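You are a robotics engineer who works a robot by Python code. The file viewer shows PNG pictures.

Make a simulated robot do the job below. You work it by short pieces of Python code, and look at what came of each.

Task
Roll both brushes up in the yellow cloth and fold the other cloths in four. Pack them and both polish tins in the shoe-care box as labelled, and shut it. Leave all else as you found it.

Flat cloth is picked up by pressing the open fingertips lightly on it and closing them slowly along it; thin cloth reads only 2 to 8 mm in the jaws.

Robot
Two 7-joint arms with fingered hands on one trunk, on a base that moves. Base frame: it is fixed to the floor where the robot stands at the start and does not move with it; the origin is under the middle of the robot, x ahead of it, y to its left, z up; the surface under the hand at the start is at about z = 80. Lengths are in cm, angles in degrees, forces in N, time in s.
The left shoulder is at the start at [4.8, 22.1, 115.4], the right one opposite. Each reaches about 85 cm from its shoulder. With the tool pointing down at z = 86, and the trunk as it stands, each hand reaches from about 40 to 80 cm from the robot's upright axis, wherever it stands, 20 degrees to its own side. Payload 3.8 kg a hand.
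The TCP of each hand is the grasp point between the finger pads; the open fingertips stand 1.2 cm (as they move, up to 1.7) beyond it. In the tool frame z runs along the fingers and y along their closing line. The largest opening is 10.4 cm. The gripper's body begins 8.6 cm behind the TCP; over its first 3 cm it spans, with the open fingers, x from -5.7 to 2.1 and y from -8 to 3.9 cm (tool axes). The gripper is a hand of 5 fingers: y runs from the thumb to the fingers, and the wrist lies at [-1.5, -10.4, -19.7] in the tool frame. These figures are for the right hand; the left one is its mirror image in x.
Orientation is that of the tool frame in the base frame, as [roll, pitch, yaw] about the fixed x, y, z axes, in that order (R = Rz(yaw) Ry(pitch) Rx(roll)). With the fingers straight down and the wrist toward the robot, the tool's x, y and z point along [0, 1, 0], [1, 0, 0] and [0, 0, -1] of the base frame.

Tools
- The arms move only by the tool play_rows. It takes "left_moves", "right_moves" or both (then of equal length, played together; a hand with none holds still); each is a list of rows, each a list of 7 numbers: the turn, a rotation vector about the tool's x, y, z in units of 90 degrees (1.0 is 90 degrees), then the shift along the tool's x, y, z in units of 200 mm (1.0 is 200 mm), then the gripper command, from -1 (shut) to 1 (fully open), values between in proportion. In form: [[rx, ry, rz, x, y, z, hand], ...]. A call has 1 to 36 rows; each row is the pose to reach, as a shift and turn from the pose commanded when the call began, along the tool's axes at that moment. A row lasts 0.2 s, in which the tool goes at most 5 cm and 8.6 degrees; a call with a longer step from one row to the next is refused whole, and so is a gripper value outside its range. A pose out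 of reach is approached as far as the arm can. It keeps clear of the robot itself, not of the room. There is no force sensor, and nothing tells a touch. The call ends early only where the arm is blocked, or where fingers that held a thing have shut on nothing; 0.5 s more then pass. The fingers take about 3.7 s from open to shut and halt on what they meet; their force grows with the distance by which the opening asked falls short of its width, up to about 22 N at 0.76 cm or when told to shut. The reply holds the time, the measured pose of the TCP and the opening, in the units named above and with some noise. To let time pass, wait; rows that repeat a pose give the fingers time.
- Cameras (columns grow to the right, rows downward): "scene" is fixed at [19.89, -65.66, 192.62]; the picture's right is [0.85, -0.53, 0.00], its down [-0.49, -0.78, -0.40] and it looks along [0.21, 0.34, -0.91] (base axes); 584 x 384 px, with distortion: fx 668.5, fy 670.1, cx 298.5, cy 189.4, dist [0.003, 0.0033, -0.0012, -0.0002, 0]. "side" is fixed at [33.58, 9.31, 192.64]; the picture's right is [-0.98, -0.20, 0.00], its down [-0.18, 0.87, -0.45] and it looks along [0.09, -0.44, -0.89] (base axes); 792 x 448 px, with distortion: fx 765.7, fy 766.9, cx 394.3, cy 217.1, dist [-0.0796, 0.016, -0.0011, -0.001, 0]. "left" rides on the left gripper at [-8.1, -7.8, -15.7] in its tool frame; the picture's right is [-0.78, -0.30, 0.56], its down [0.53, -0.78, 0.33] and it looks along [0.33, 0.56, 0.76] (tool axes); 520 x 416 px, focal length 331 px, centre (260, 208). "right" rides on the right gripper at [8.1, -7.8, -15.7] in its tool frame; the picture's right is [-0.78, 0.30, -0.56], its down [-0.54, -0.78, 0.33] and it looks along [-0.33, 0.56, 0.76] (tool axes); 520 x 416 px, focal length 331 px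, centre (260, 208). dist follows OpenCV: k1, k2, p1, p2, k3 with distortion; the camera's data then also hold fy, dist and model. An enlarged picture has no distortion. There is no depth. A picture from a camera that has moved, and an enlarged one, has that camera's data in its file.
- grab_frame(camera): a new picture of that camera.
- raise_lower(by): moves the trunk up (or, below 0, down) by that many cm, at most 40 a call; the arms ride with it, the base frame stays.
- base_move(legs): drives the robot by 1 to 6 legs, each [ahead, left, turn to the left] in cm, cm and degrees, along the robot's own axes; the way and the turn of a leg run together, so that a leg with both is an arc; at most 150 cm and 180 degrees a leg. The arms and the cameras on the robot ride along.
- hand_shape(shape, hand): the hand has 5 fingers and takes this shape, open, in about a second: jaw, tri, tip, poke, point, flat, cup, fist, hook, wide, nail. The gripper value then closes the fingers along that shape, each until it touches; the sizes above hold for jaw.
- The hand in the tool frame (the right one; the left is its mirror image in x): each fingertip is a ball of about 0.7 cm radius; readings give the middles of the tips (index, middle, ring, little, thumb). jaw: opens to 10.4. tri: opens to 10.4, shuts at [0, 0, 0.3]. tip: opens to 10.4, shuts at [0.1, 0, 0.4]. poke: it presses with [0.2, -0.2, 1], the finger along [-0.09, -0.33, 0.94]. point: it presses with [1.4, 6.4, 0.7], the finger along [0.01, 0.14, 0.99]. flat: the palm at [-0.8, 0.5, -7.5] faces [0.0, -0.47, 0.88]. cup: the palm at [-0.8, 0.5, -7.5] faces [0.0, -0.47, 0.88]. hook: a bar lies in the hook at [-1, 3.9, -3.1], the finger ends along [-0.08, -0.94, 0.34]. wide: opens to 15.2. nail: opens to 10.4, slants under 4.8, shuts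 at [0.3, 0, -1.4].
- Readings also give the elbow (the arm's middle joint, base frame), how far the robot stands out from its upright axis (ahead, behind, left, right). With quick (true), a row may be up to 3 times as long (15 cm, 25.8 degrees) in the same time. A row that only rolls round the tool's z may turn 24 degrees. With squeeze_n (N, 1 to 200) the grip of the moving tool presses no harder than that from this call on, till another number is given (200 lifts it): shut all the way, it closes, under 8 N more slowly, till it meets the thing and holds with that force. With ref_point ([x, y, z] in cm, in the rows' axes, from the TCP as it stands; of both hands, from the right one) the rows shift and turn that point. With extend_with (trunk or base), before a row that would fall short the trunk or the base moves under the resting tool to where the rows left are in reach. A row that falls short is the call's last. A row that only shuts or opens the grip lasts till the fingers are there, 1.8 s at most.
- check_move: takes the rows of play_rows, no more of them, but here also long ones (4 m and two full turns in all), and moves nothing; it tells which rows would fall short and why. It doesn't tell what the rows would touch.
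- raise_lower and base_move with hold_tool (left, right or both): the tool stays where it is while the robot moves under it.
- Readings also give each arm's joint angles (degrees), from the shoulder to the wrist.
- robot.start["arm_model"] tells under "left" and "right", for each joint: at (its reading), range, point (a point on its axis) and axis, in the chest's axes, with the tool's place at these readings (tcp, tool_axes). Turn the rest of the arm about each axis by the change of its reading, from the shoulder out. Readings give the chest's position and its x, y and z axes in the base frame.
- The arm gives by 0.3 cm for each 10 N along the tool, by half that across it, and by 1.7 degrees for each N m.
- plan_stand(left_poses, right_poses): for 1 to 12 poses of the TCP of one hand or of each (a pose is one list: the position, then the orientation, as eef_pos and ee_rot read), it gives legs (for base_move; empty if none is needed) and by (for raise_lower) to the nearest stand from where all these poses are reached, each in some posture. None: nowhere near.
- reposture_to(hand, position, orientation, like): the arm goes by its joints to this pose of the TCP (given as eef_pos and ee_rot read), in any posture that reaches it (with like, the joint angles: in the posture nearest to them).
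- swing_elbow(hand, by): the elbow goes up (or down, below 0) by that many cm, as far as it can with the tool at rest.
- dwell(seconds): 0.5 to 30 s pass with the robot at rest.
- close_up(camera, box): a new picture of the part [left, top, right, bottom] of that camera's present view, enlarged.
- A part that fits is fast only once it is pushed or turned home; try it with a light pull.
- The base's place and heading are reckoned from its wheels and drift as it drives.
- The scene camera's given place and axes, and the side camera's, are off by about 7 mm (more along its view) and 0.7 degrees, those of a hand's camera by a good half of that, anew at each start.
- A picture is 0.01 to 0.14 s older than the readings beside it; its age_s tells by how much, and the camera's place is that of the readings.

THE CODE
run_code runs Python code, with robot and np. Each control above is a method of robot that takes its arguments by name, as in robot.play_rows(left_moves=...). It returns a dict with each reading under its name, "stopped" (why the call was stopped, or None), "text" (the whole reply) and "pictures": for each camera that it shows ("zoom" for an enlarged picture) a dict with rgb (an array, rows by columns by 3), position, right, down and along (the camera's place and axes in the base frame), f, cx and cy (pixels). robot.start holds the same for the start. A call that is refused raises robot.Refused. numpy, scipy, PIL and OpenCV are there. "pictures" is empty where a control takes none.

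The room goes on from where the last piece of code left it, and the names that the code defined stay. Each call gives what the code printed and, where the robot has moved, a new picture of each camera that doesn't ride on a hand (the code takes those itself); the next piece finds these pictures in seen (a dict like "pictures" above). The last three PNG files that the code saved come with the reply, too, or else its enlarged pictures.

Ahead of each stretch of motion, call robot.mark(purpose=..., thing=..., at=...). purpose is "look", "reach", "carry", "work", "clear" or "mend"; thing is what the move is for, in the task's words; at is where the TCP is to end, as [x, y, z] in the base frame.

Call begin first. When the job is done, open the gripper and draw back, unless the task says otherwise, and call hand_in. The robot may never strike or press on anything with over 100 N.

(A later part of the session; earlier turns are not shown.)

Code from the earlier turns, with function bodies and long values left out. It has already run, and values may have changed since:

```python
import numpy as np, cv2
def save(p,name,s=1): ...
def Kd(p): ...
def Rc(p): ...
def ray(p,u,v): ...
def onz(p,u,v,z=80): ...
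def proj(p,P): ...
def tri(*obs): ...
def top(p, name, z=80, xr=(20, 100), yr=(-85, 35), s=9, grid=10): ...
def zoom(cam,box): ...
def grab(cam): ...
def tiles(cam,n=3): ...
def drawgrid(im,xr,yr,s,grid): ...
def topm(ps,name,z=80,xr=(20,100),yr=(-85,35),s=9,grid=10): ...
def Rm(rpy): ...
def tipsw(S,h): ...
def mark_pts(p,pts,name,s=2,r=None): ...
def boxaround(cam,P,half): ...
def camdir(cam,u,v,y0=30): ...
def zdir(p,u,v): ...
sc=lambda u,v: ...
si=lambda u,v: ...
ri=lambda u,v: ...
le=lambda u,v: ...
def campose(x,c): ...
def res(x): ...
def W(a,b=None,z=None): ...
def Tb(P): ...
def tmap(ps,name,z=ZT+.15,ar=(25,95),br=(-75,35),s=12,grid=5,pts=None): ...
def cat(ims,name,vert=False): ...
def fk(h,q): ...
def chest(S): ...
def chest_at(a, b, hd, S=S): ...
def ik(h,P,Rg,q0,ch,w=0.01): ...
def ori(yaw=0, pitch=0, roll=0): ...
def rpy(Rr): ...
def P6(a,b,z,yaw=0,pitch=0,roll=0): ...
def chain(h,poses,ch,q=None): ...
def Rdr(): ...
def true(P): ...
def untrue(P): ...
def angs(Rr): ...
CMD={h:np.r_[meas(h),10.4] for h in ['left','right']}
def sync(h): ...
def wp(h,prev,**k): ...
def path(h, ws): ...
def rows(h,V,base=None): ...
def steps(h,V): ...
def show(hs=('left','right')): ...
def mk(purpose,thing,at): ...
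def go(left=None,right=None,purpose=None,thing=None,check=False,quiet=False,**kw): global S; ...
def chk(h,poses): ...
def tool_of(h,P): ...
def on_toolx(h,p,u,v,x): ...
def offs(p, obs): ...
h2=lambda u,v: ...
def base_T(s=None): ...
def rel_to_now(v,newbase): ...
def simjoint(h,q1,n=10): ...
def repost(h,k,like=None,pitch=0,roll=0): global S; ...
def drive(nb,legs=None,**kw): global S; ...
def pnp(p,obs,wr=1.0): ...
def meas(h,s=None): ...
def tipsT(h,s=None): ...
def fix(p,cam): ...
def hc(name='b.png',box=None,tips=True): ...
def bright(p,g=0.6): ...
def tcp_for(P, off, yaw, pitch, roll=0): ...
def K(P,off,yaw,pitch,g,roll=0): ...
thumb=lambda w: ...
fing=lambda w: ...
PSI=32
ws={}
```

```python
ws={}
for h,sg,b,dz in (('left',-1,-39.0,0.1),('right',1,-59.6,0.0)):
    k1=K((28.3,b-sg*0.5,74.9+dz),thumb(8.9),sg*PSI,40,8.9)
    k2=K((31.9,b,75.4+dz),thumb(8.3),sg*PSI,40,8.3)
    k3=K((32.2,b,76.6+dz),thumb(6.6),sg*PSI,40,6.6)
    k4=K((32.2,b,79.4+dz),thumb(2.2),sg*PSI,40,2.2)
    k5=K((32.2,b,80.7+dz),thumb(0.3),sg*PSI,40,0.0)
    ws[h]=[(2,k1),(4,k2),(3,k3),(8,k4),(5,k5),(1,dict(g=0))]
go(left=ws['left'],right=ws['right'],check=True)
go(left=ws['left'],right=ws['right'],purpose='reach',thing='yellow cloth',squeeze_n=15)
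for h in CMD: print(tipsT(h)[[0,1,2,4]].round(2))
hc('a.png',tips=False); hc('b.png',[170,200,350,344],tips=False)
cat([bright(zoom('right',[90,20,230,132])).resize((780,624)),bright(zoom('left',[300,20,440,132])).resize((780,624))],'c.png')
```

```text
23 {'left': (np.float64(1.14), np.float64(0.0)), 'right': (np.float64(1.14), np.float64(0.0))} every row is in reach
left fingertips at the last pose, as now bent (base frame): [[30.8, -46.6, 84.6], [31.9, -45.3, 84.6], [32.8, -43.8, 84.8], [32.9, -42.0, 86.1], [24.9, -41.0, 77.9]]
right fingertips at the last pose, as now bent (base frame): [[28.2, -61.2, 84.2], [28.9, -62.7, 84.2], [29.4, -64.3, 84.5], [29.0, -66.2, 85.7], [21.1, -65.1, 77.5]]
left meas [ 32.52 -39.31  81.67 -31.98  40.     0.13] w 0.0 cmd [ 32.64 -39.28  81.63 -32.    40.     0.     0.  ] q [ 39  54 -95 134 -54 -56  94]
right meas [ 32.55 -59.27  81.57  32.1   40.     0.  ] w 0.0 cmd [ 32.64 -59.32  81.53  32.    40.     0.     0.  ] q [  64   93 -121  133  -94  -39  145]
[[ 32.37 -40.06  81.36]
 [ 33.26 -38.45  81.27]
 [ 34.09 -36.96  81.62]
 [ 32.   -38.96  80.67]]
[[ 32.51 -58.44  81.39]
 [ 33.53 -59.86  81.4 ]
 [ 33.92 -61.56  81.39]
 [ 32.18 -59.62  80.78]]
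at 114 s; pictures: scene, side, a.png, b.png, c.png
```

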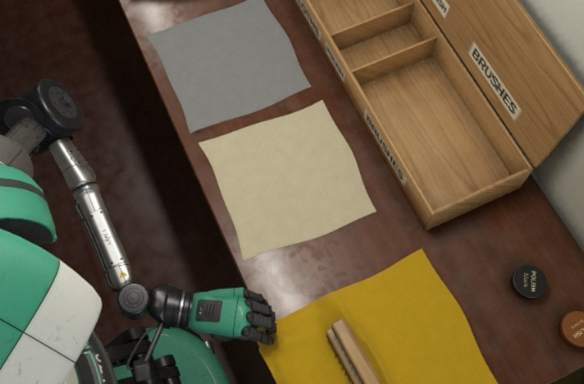

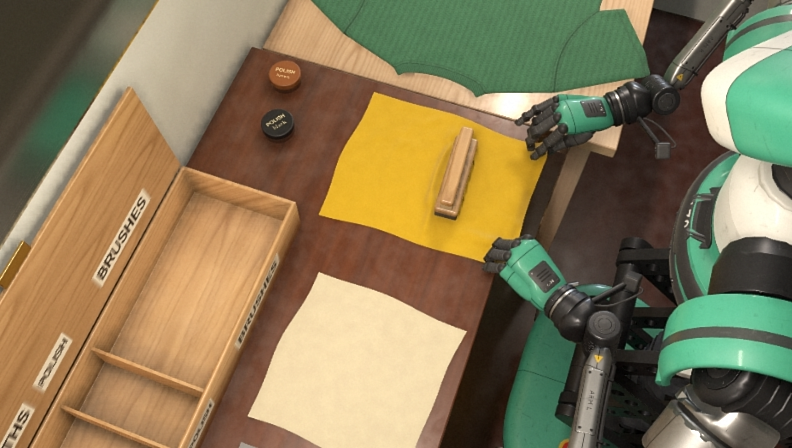

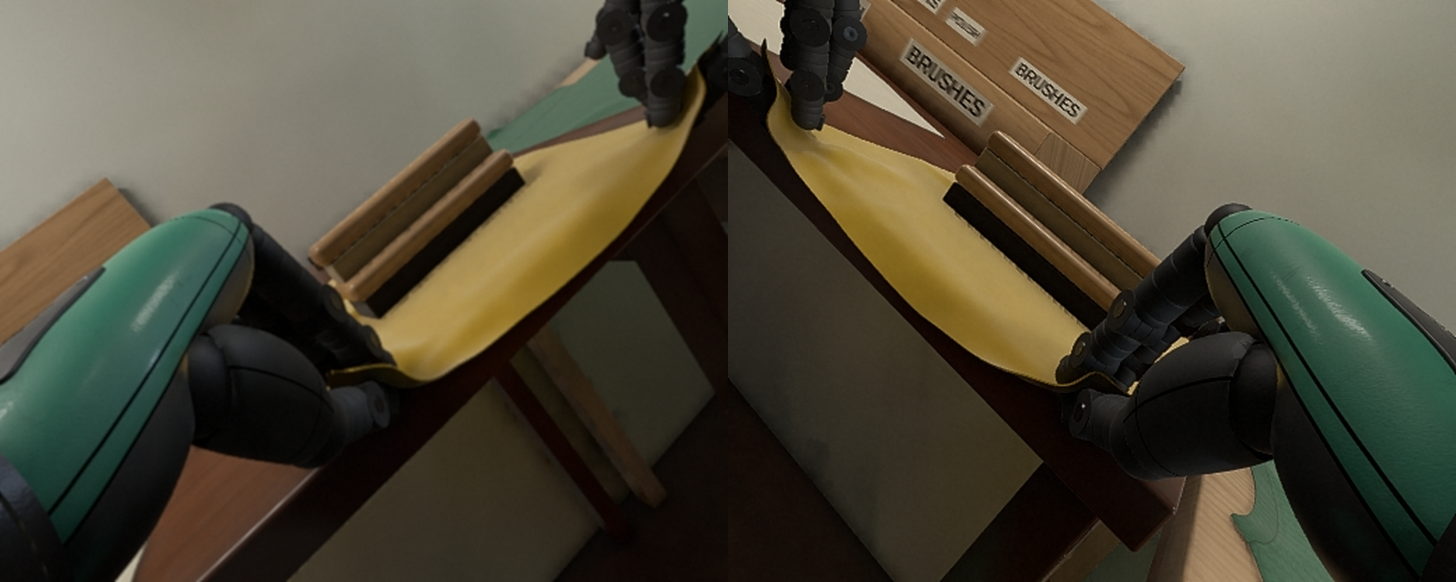

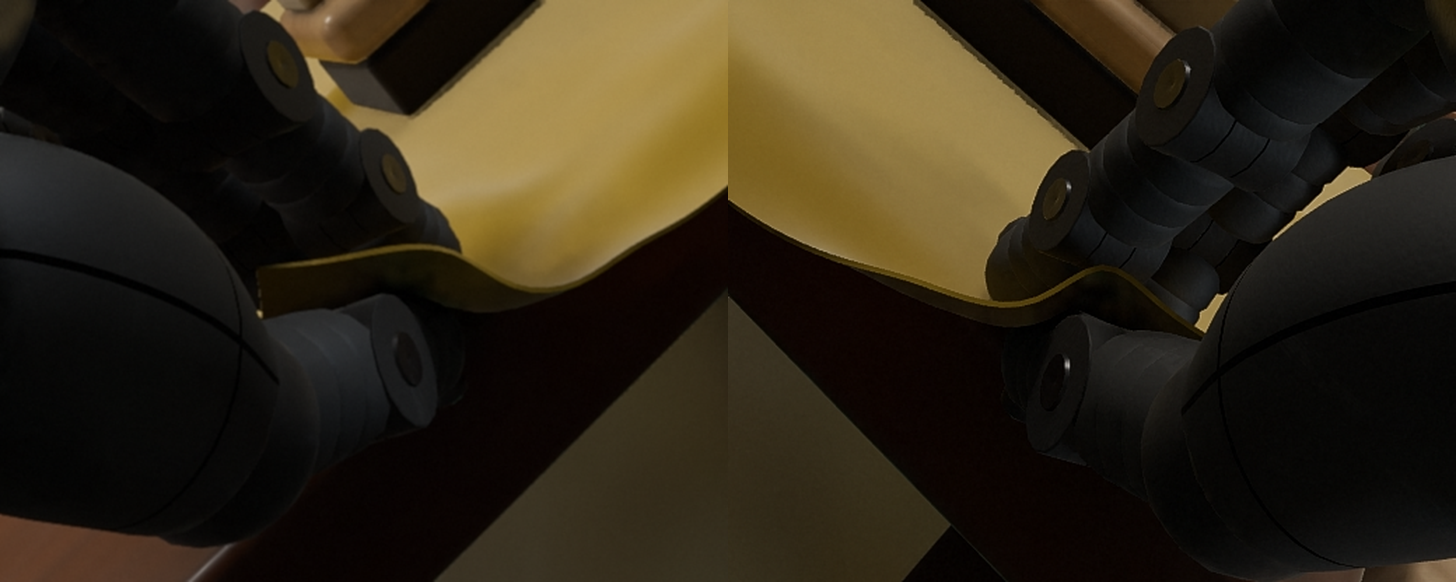

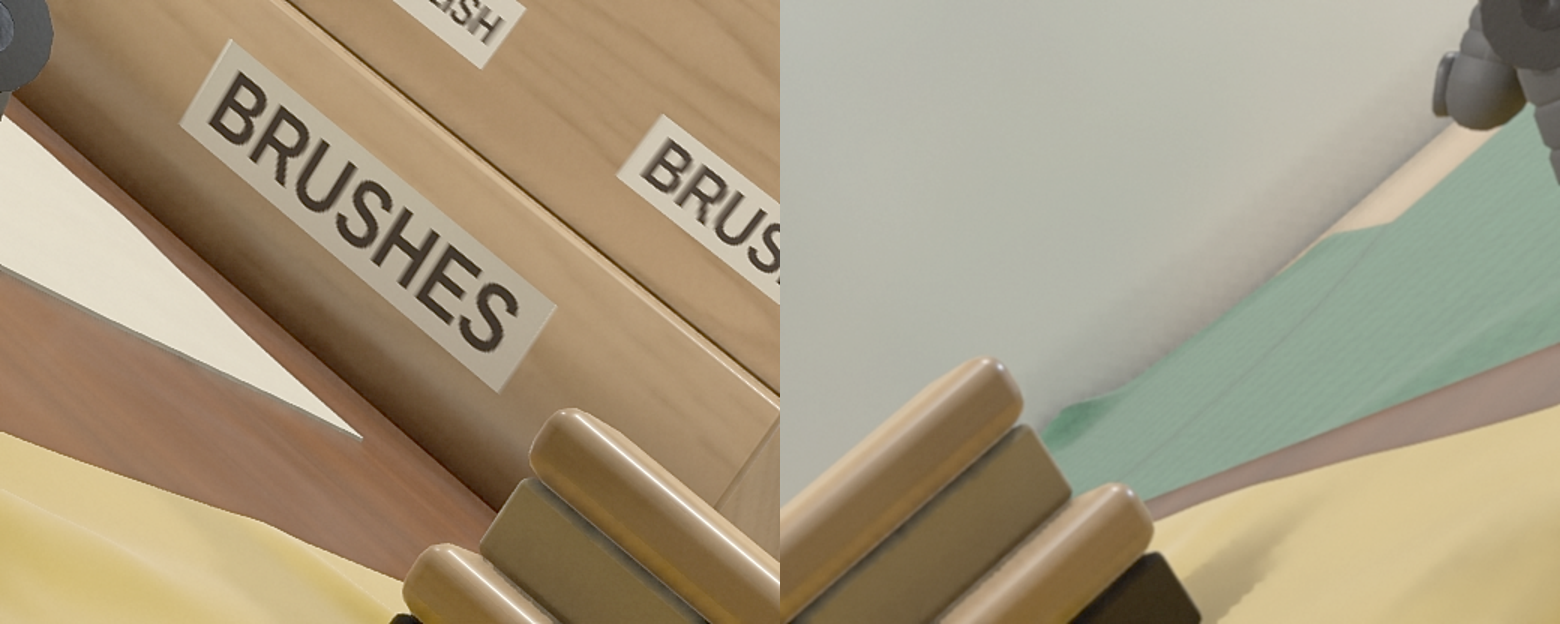

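```python
PP=(0,0,0.35)
def arc(h,pts,bs,yaws,pits,ns):
    sg=-1 if h=='left' else 1
    return [(n,K((a,b,z),PP,sg*y,p,0)) for (a,z),b,y,p,n in zip(pts,bs,yaws,pits,ns)]
for yaws,pits in (([38,45,42,36,32,30],[28,10,-2,-10,-16,-20]),([35,38,36,33,30,30],[25,5,-5,-12,-17,-20])):
    ns=[4,4,3,3,2,2]
    wl=arc('left',[(33.6,83.7),(36.5,87.0),(40.5,88.5),(44,88),(45.8,86.6),(46.1,85.6)],[-39.1,-39.0,-39,-39,-39,-39],yaws,pits,ns)
    wr=arc('right',[(33.7,84.1),(37,88.0),(41.5,89.7),(45.5,88.7),(47.6,86.9),(48.2,85.3)],[-59.5,-59.6,-59.6,-59.5,-59.5,-59.5],yaws,pits,ns)
    go(left=wl,right=wr,check=True)
```

```text
18 {'left': (np.float64(1.57), np.float64(5.18)), 'right': (np.float64(1.76), np.float64(5.18))} right hand would fall short: row 14, 15, 16, 17, 18 (row 14: joint 2, 7 at its end (1 is at the shoulder); short by 1.3 cm and 3.0 degrees; another posture of the arm reaches the last pose; with extend_with the robot looks for a place from which the rows are in reach)
left fingertips at the last pose, as now bent (base frame): [[41.0, -45.4, 85.4], [41.9, -43.9, 85.5], [43.0, -42.7, 85.7], [44.4, -41.8, 86.9], [40.4, -44.2, 85.8]]
right fingertips at the last pose, as now bent (base frame): [[39.9, -64.9, 84.8], [40.6, -66.6, 84.8], [41.0, -68.1, 85.2], [45.6, -67.9, 85.0], [39.2, -66.1, 85.3]]
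18 {'left': (np.float64(1.57), np.float64(5.46)), 'right': (np.float64(1.76), np.float64(5.46))} every row is in reach
left fingertips at the last pose, as now bent (base frame): [[41.0, -45.4, 85.4], [41.9, -43.9, 85.5], [43.0, -42.7, 85.7], [44.4, -41.8, 86.9], [40.4, -44.2, 85.8]]
right fingertips at the last pose, as now bent (base frame): [[39.9, -64.9, 84.8], [40.6, -66.6, 84.8], [41.0, -68.1, 85.2], [45.6, -67.9, 85.0], [39.2, -66.1, 85.3]]
at 114 s; pictures: scene, side
```

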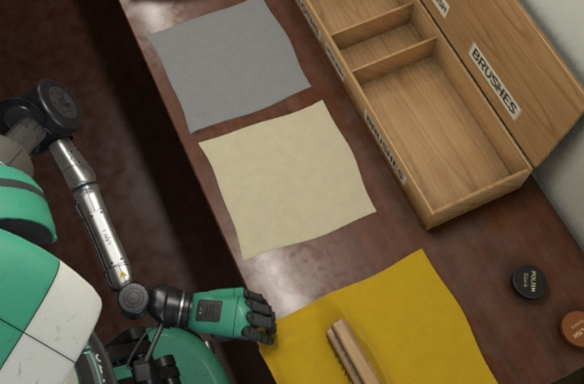

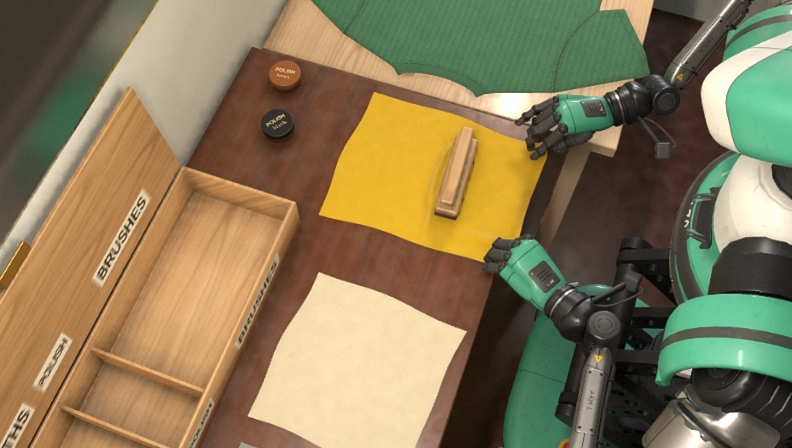

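```python
VL=path('left',wl); VR=path('right',wr)
go(left=VL[:14],right=VR[:14],purpose='work',thing='yellow cloth')
hc('a.png',tips=False)
save(zoom('side',[370,90,590,280]),'b.png'); save(zoom('scene',[250,240,470,384]),'c.png',1.5)
```

```text
left meas [ 44.05 -39.14  88.41 -33.12 -12.    -0.1 ] w 0.0 cmd [ 44.06 -39.04  88.34 -33.   -12.     0.     0.  ] q [ 81  34 -82 110  60 -75  44]
right meas [ 45.56 -59.42  89.01  33.22 -12.2    0.1 ] w 0.0 cmd [ 45.56 -59.46  89.04  33.   -12.     0.     0.  ] q [ 44  53 -36 116  62 -83  10]
at 119 s; pictures: scene, side, a.png, b.png, c.png
```

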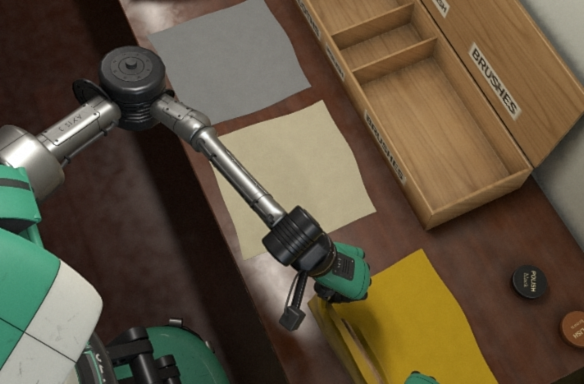

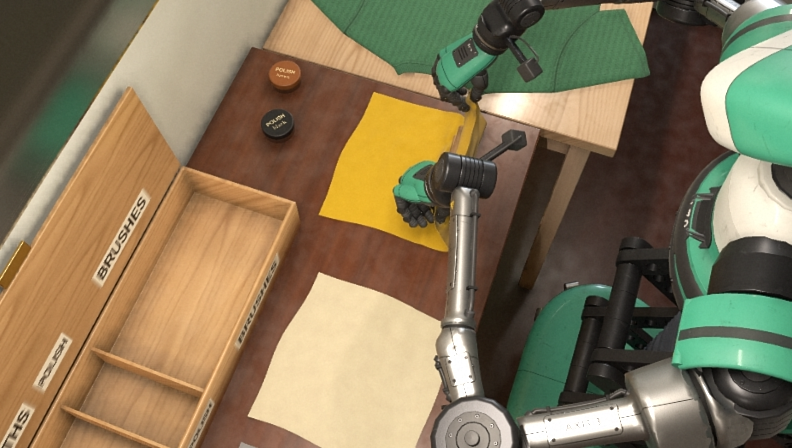

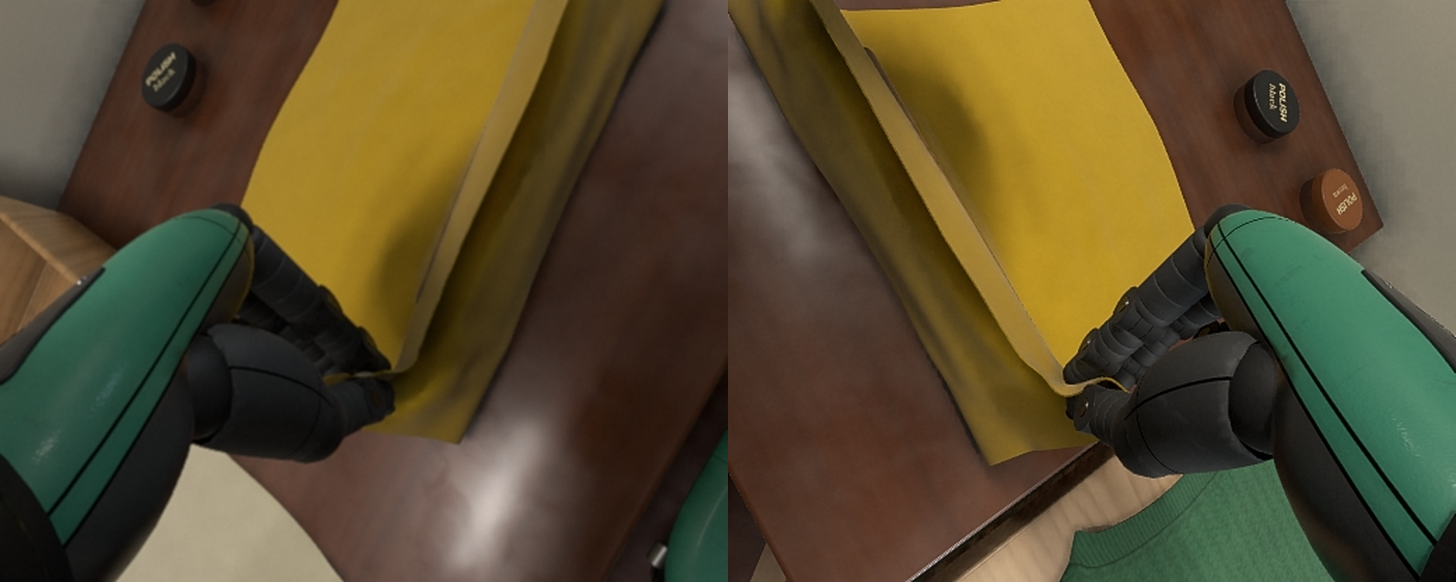

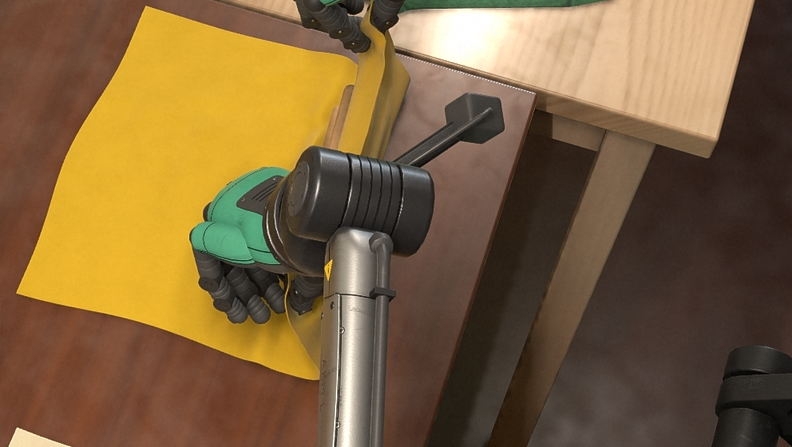

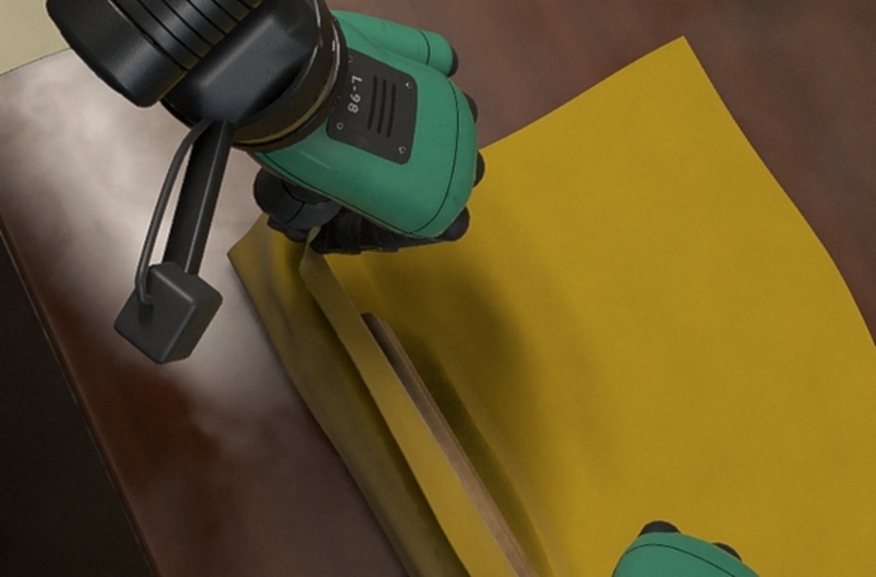

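```python
wl=arc('left',[(46.0,86.7),(46.6,85.4)],[-39,-39],[28,26],[-22,-30],[3,2])
wr=arc('right',[(47.7,86.9),(48.4,85.0)],[-59.5,-59.5],[28,26],[-22,-30],[3,2])
r=go(left=wl,right=wr,check=True)
go(left=wl,right=wr,purpose='work',thing='yellow cloth')
hc('a.png',tips=False)
save(zoom('side',[370,90,590,280]),'b.png'); save(zoom('scene',[250,240,470,384]),'c.png',1.5)
```

```text
5 {'left': (np.float64(0.99), np.float64(4.89)), 'right': (np.float64(1.2), np.float64(4.89))} every row is in reach
left fingertips at the last pose, as now bent (base frame): [[41.7, -45.2, 85.2], [42.4, -44.0, 85.3], [43.4, -42.6, 85.5], [44.8, -41.8, 86.6], [41.1, -44.5, 85.8]]
right fingertips at the last pose, as now bent (base frame): [[40.4, -65.4, 84.4], [40.6, -66.7, 84.5], [41.1, -68.2, 84.9], [44.7, -68.5, 84.5], [39.7, -66.0, 85.1]]
left meas [ 46.8  -39.34  86.02 -26.45 -29.9   -0.69] w 0.0 cmd [ 46.76 -39.08  85.7  -26.   -30.     0.     0.  ] q [ 82  21 -82  84  72 -85  38]
right meas [ 48.59 -59.13  85.54  26.19 -29.8    0.58] w 0.0 cmd [ 48.56 -59.42  85.3   26.   -30.     0.     0.  ] q [ 56  38 -46  93  57 -97  11]
at 121 s; pictures: scene, side, a.png, b.png, c.png
```

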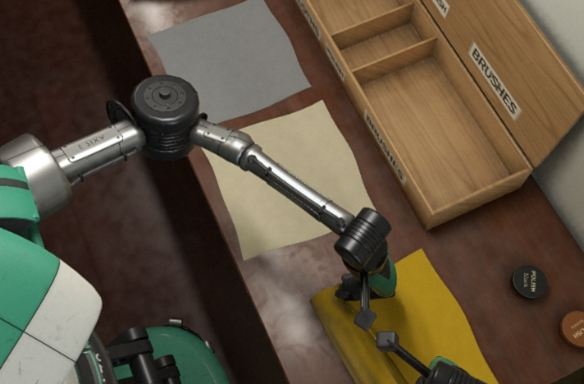

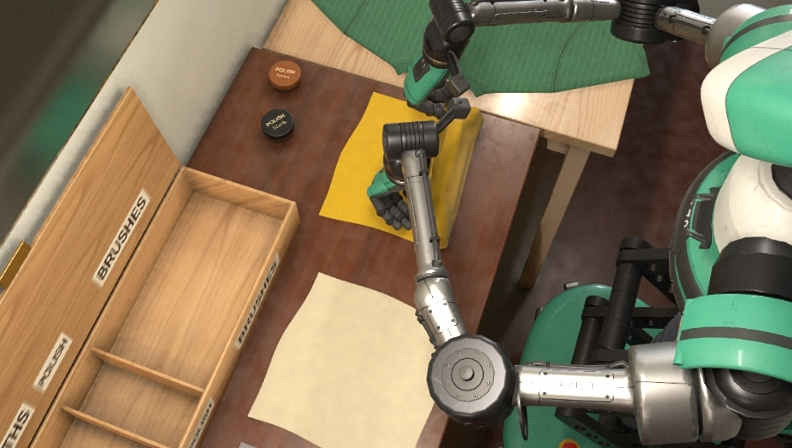

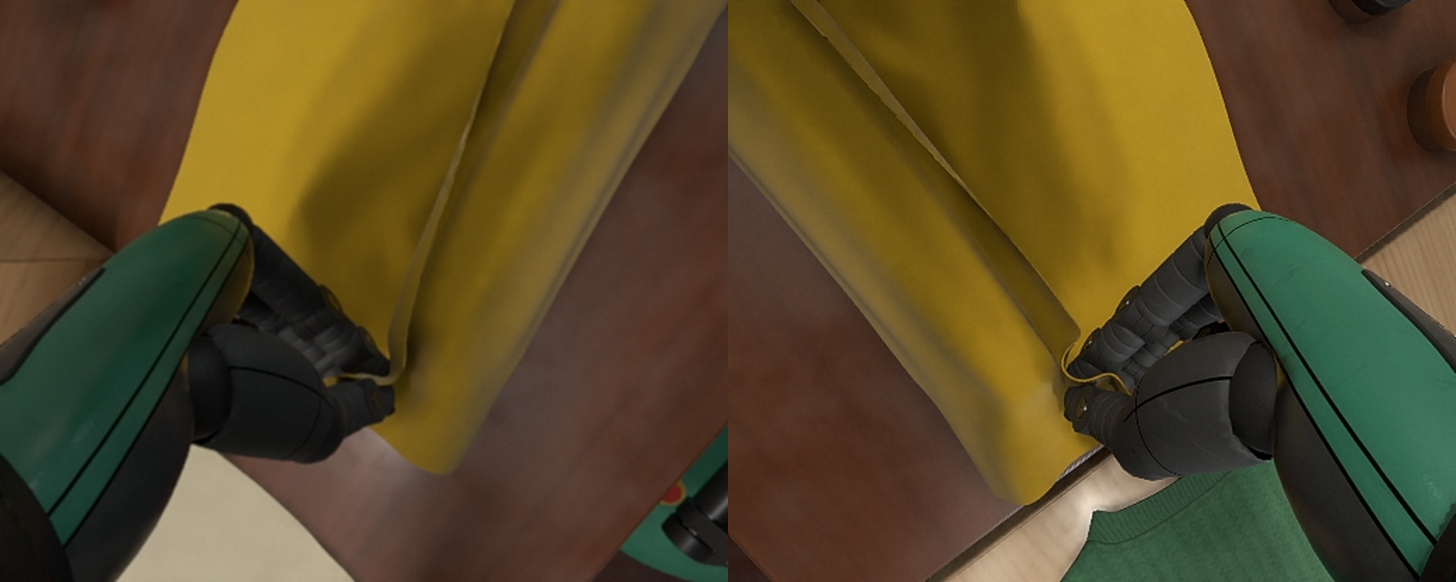

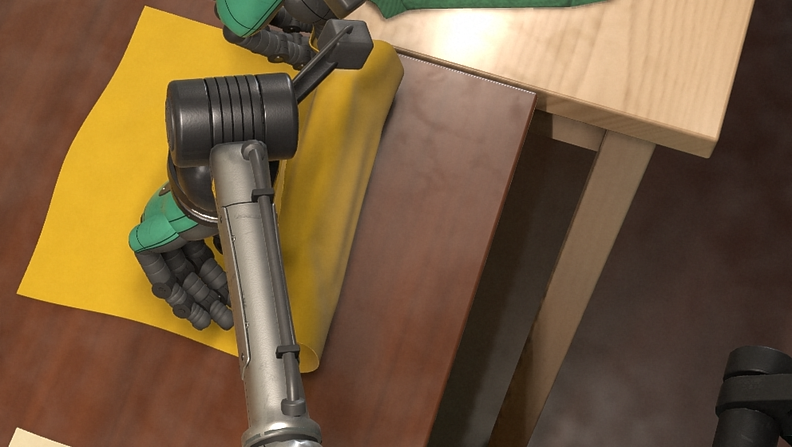

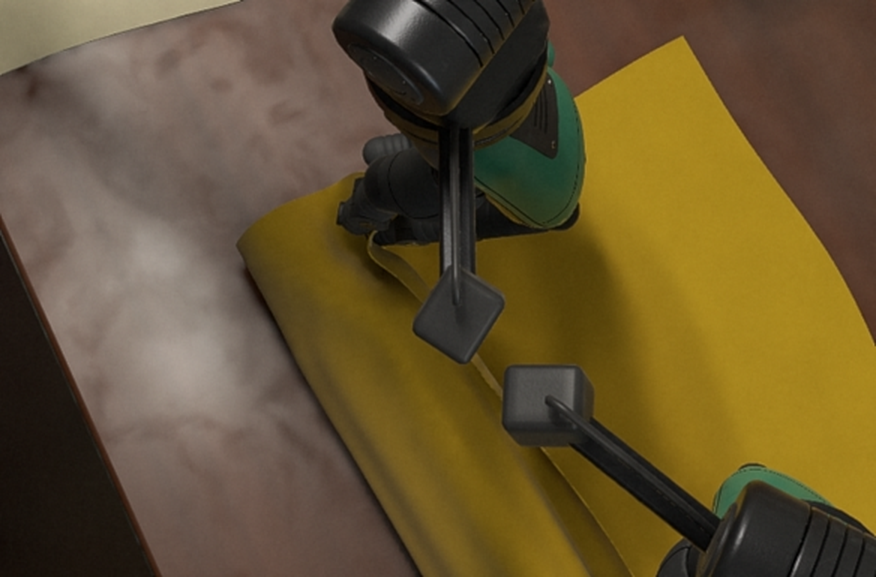

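```python
wl=[(2,dict(db=-0.4,dz=0.15,g=0.6)),(5,dict(da=1.9,dz=-0.7,db=-0.3,g=3.2)),(5,dict(da=2.0,dz=4.5,db=1.0,pitch=-15,g=5))]
wr=[(2,dict(db=0.4,dz=0.15,g=0.6)),(5,dict(da=1.7,dz=-0.7,db=0.3,g=3.2)),(5,dict(da=1.5,dz=4.8,db=-1.0,pitch=-15,g=5))]
go(left=wl,right=wr,purpose='clear',thing='yellow cloth')
hc('a.png',tips=False)
save(zoom('side',[370,90,590,280]),'b.png'); save(zoom('scene',[250,240,470,384]),'c.png',1.5)
```

```text
left meas [ 50.65 -38.81  89.67 -26.15 -15.1   -0.21] w 4.83 cmd [ 50.66 -38.78  89.65 -26.   -15.     0.     5.  ] q [ 84  27 -80  93  65 -77  40]
right meas [ 51.73 -59.73  89.58  26.07 -14.7   -0.1 ] w 4.74 cmd [ 51.76 -59.72  89.55  26.   -15.     0.     5.  ] q [ 54  43 -40 100  57 -88  10]
at 124 s; pictures: scene, side, a.png, b.png, c.png
```

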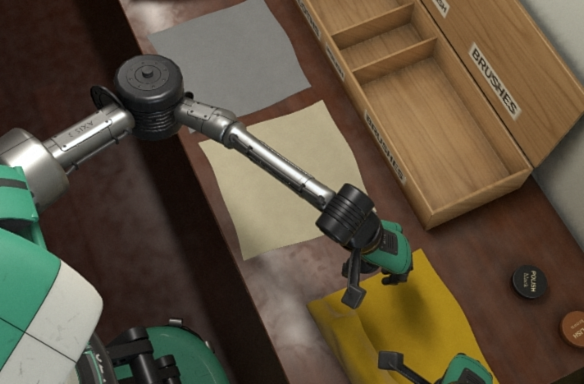

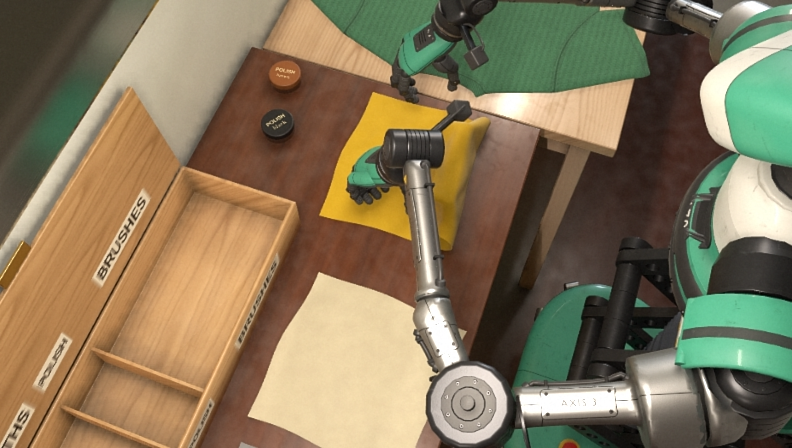

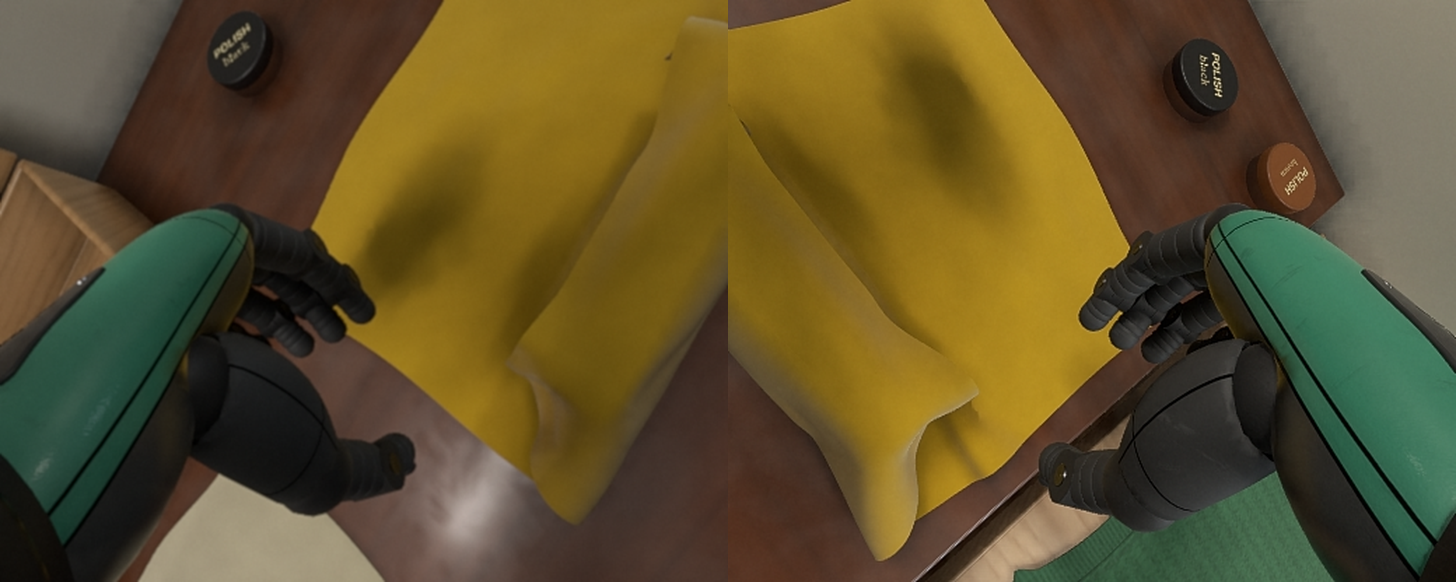

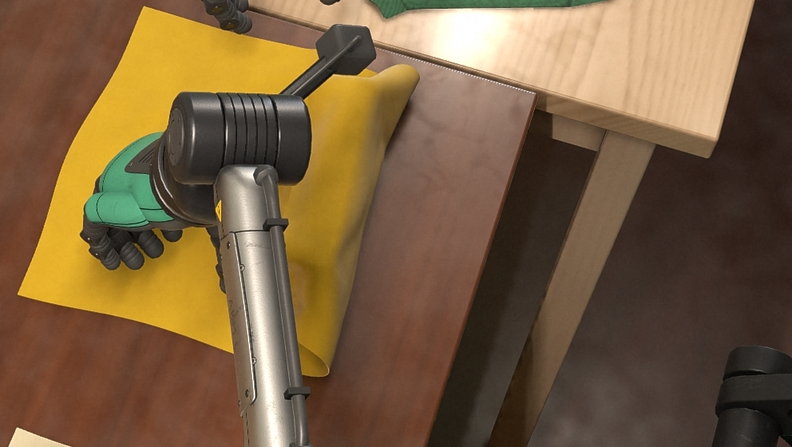

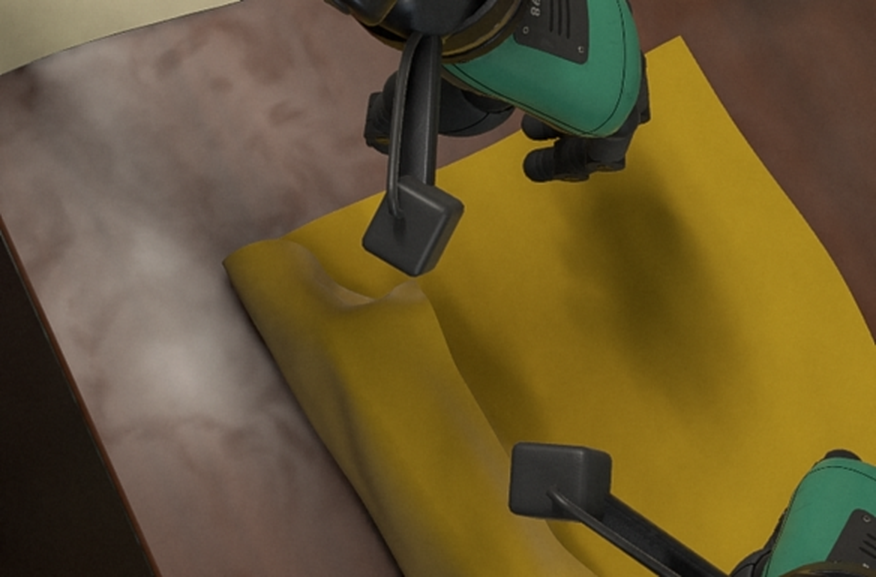

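```python
wl=[(7,dict(a=59.0,b=-39.4,z=84.5,yaw=-11,pitch=-1,roll=0,g=6)),(4,dict(a=59.4,b=-39.5,z=81.1,yaw=-10,pitch=0.5))]
wr=[(7,dict(a=59.2,b=-59.5,z=84.5,yaw=11,pitch=-1,roll=0,g=6)),(4,dict(a=59.6,b=-59.5,z=80.95,yaw=10,pitch=0.5))]
go(left=wl,right=wr,check=True)
go(left=wl,right=wr,purpose='reach',thing='yellow cloth',squeeze_n=15)
for h in CMD: print(tipsT(h)[[0,1,2,4]].round(2))
hc('a.png',tips=False)
save(zoom('side',[290,60,510,280]),'b.png'); 
```

```text
11 {'left': (np.float64(1.79), np.float64(3.84)), 'right': (np.float64(1.62), np.float64(3.84))} every row is in reach
left fingertips at the last pose, as now bent (base frame): [[57.3, -48.5, 80.6], [57.8, -46.9, 80.6], [58.3, -45.3, 81.0], [59.0, -43.9, 82.2], [51.3, -45.9, 80.7]]
right fingertips at the last pose, as now bent (base frame): [[54.4, -66.3, 80.2], [54.5, -68.0, 80.2], [54.6, -69.6, 80.5], [54.9, -71.2, 81.8], [48.0, -67.2, 80.2]]
left meas [ 59.37 -39.55  81.59 -10.     0.8    0.  ] w 5.91 cmd [ 59.4 -39.5  81.1 -10.    0.5   0.    6. ] q [ 76  21 -85  79  39 -61  59]
right meas [ 59.56 -59.48  81.15  10.1    0.8    0.1 ] w 6.06 cmd [ 59.6  -59.5   80.95  10.     0.5    0.     6.  ] q [ 45  37 -41  90  37 -63  23]
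[[ 62.91 -40.74  81.29]
 [ 63.15 -39.12  81.21]
 [ 63.57 -37.44  81.62]
 [ 55.68 -38.85  81.26]]
[[ 63.03 -58.31  80.84]
 [ 63.42 -59.92  80.74]
 [ 63.66 -61.55  81.15]
 [ 55.77 -60.12  80.77]]
at 127 s; pictures: scene, side, a.png, b.png
```

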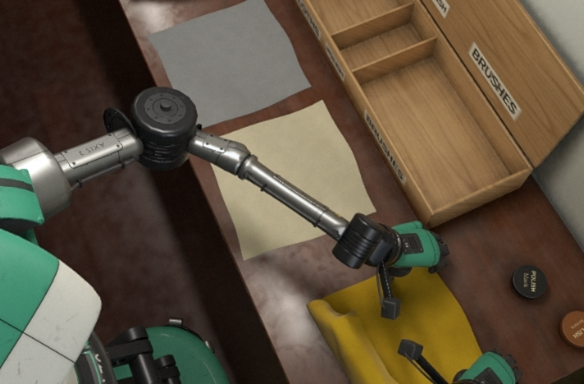

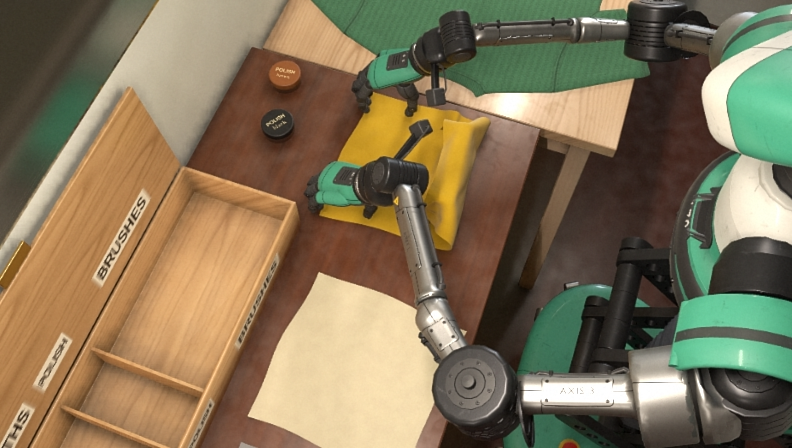

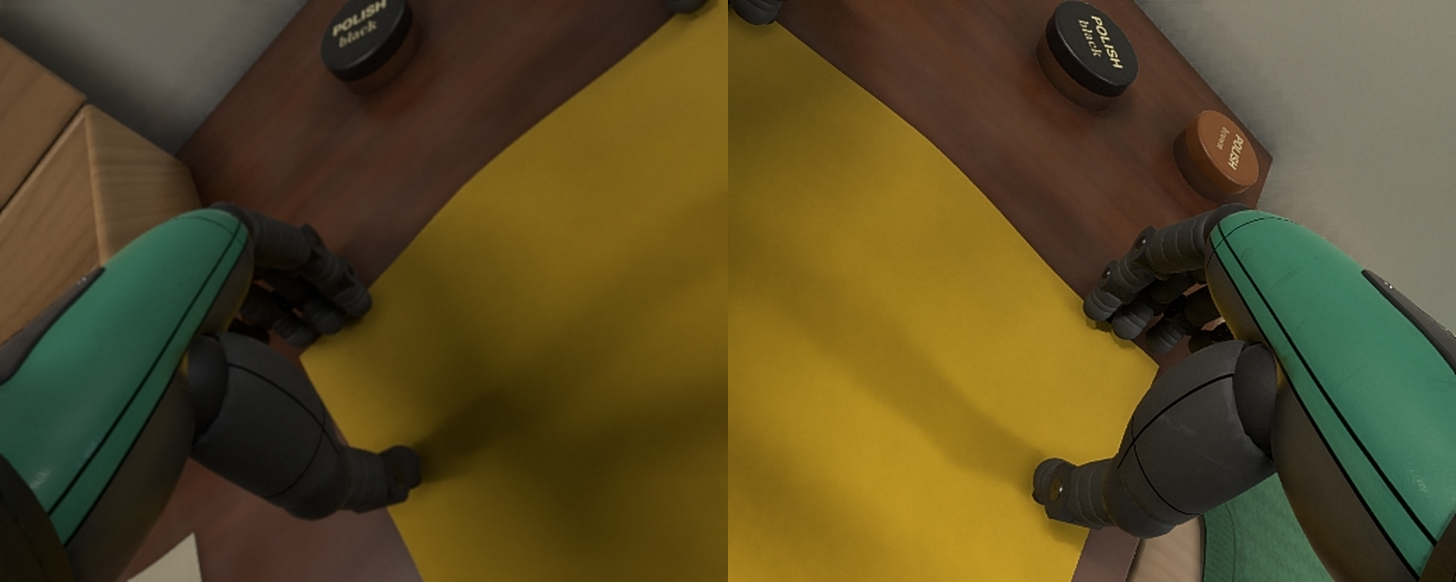

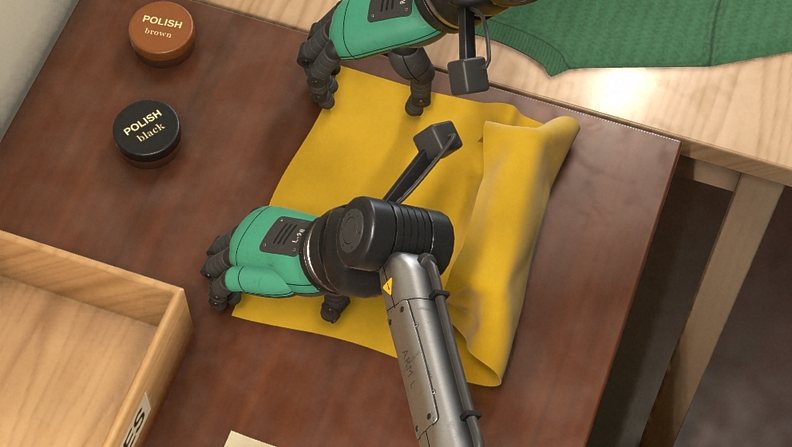

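```python
wl=[(1,dict(z=81.25,pitch=1.0,g=5.8)),(8,dict(da=-1.5,db=0.05,g=2.8,z=81.2))]
wr=[(1,dict(z=80.82,pitch=1.0,g=5.8)),(8,dict(da=-1.5,db=-0.05,g=2.8,z=80.78))]
go(left=wl,right=wr,purpose='work',thing='yellow cloth')
for h in CMD: print(tipsT(h)[[0,1,2,4]].round(2))
hc('a.png',tips=False)
save(zoom('side',[290,60,510,280]),'b.png'); 
```

```text
left meas [ 57.93 -39.54  81.43 -10.     1.3   -0.1 ] w 2.22 cmd [ 57.9  -39.45  81.2  -10.     1.     0.     2.8 ] q [ 76  23 -85  84  37 -62  62]
right meas [ 58.17 -59.56  81.1   10.1    1.3   -0.1 ] w 2.46 cmd [ 58.1  -59.55  80.78  10.     1.     0.     2.8 ] q [ 43  39 -40  94  36 -63  25]
[[ 59.21 -40.32  81.25]
 [ 59.89 -38.85  81.17]
 [ 59.95 -37.12  81.48]
 [ 57.16 -39.45  81.38]]
[[ 60.33 -58.52  80.67]
 [ 60.42 -60.23  80.76]
 [ 60.78 -61.93  81.09]
 [ 56.53 -59.72  80.85]]
at 130 s; pictures: scene, side, a.png, b.png
```

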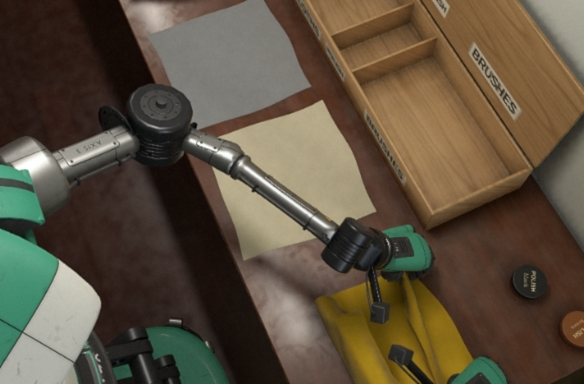

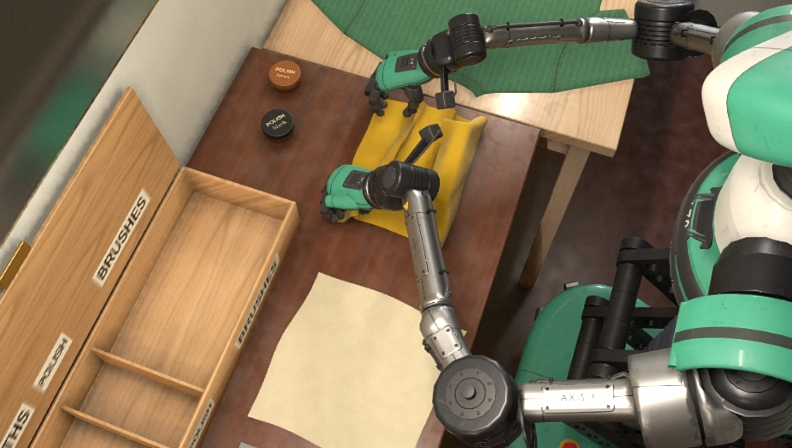

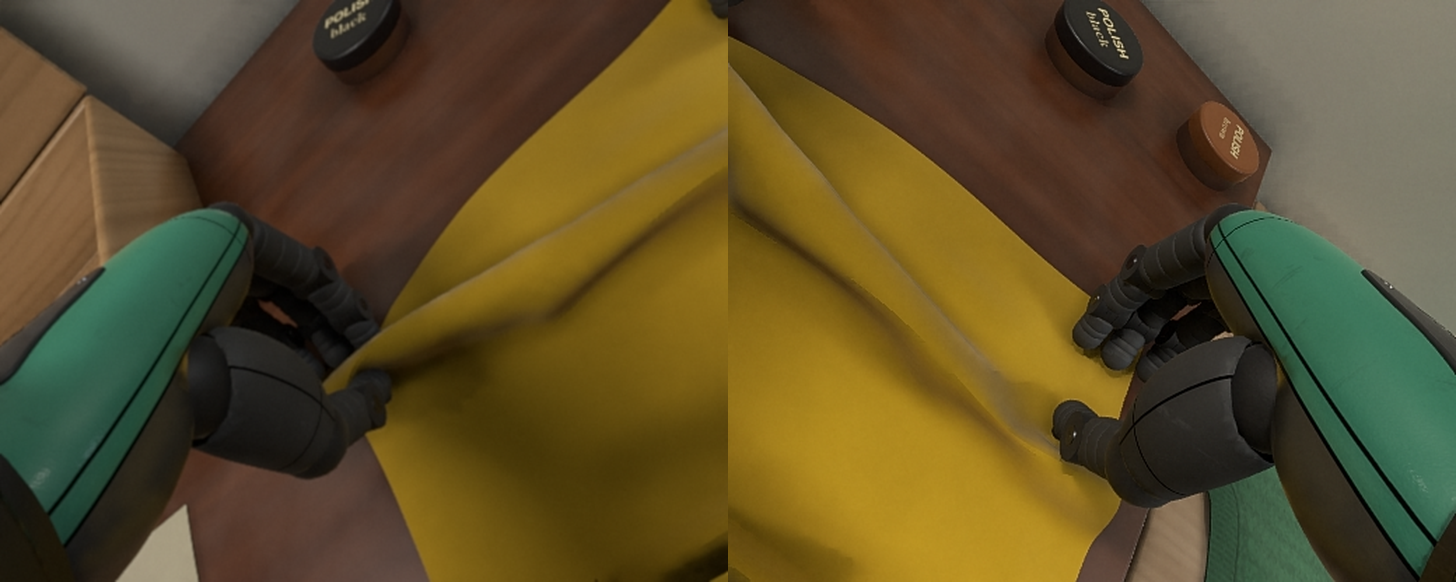

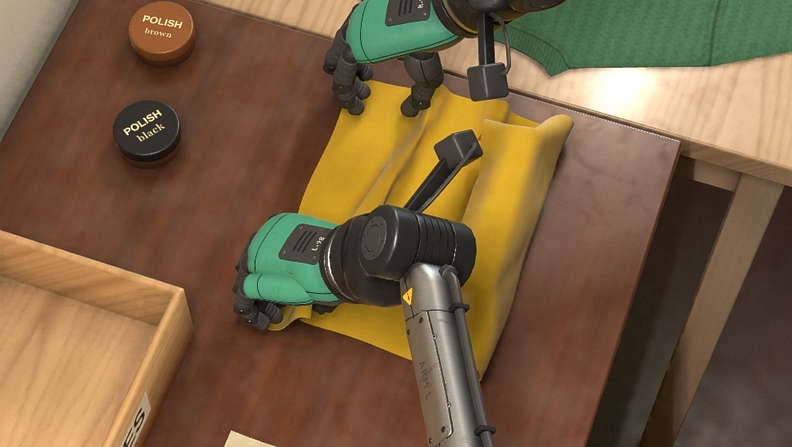

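```python
wl=[(6,dict(da=-0.4,g=0,z=81.15)),(4,dict(z=81.6))]
wr=[(7,dict(a=59.5,b=-59.5,g=6,z=80.9,pitch=-1)),(3,dict(z=80.65,pitch=2.5))]
go(left=wl,right=wr,purpose='mend',thing='yellow cloth',squeeze_n=15)
for h in CMD: print(tipsT(h)[[0,1,2,4]].round(2))
hc('a.png',tips=False)
save(zoom('side',[290,60,510,280]),'b.png'); 
```

```text
left meas [ 57.52 -39.42  81.65 -10.     1.     0.  ] w 0.51 cmd [ 57.5  -39.45  81.6  -10.     1.     0.     0.  ] q [ 76  24 -85  85  37 -63  62]
right meas [ 59.42 -59.5   81.27   9.9    1.9    0.  ] w 6.21 cmd [ 59.5  -59.5   80.65  10.     2.5    0.     6.  ] q [ 44  38 -40  91  36 -62  24]
[[ 58.36 -40.22  81.23]
 [ 58.47 -38.45  81.47]
 [ 58.48 -36.83  81.68]
 [ 57.34 -39.46  81.53]]
[[ 62.98 -58.25  81.02]
 [ 63.28 -59.98  81.03]
 [ 63.55 -61.61  81.32]
 [ 55.58 -60.19  80.86]]
at 133 s; pictures: scene, side, a.png, b.png
```

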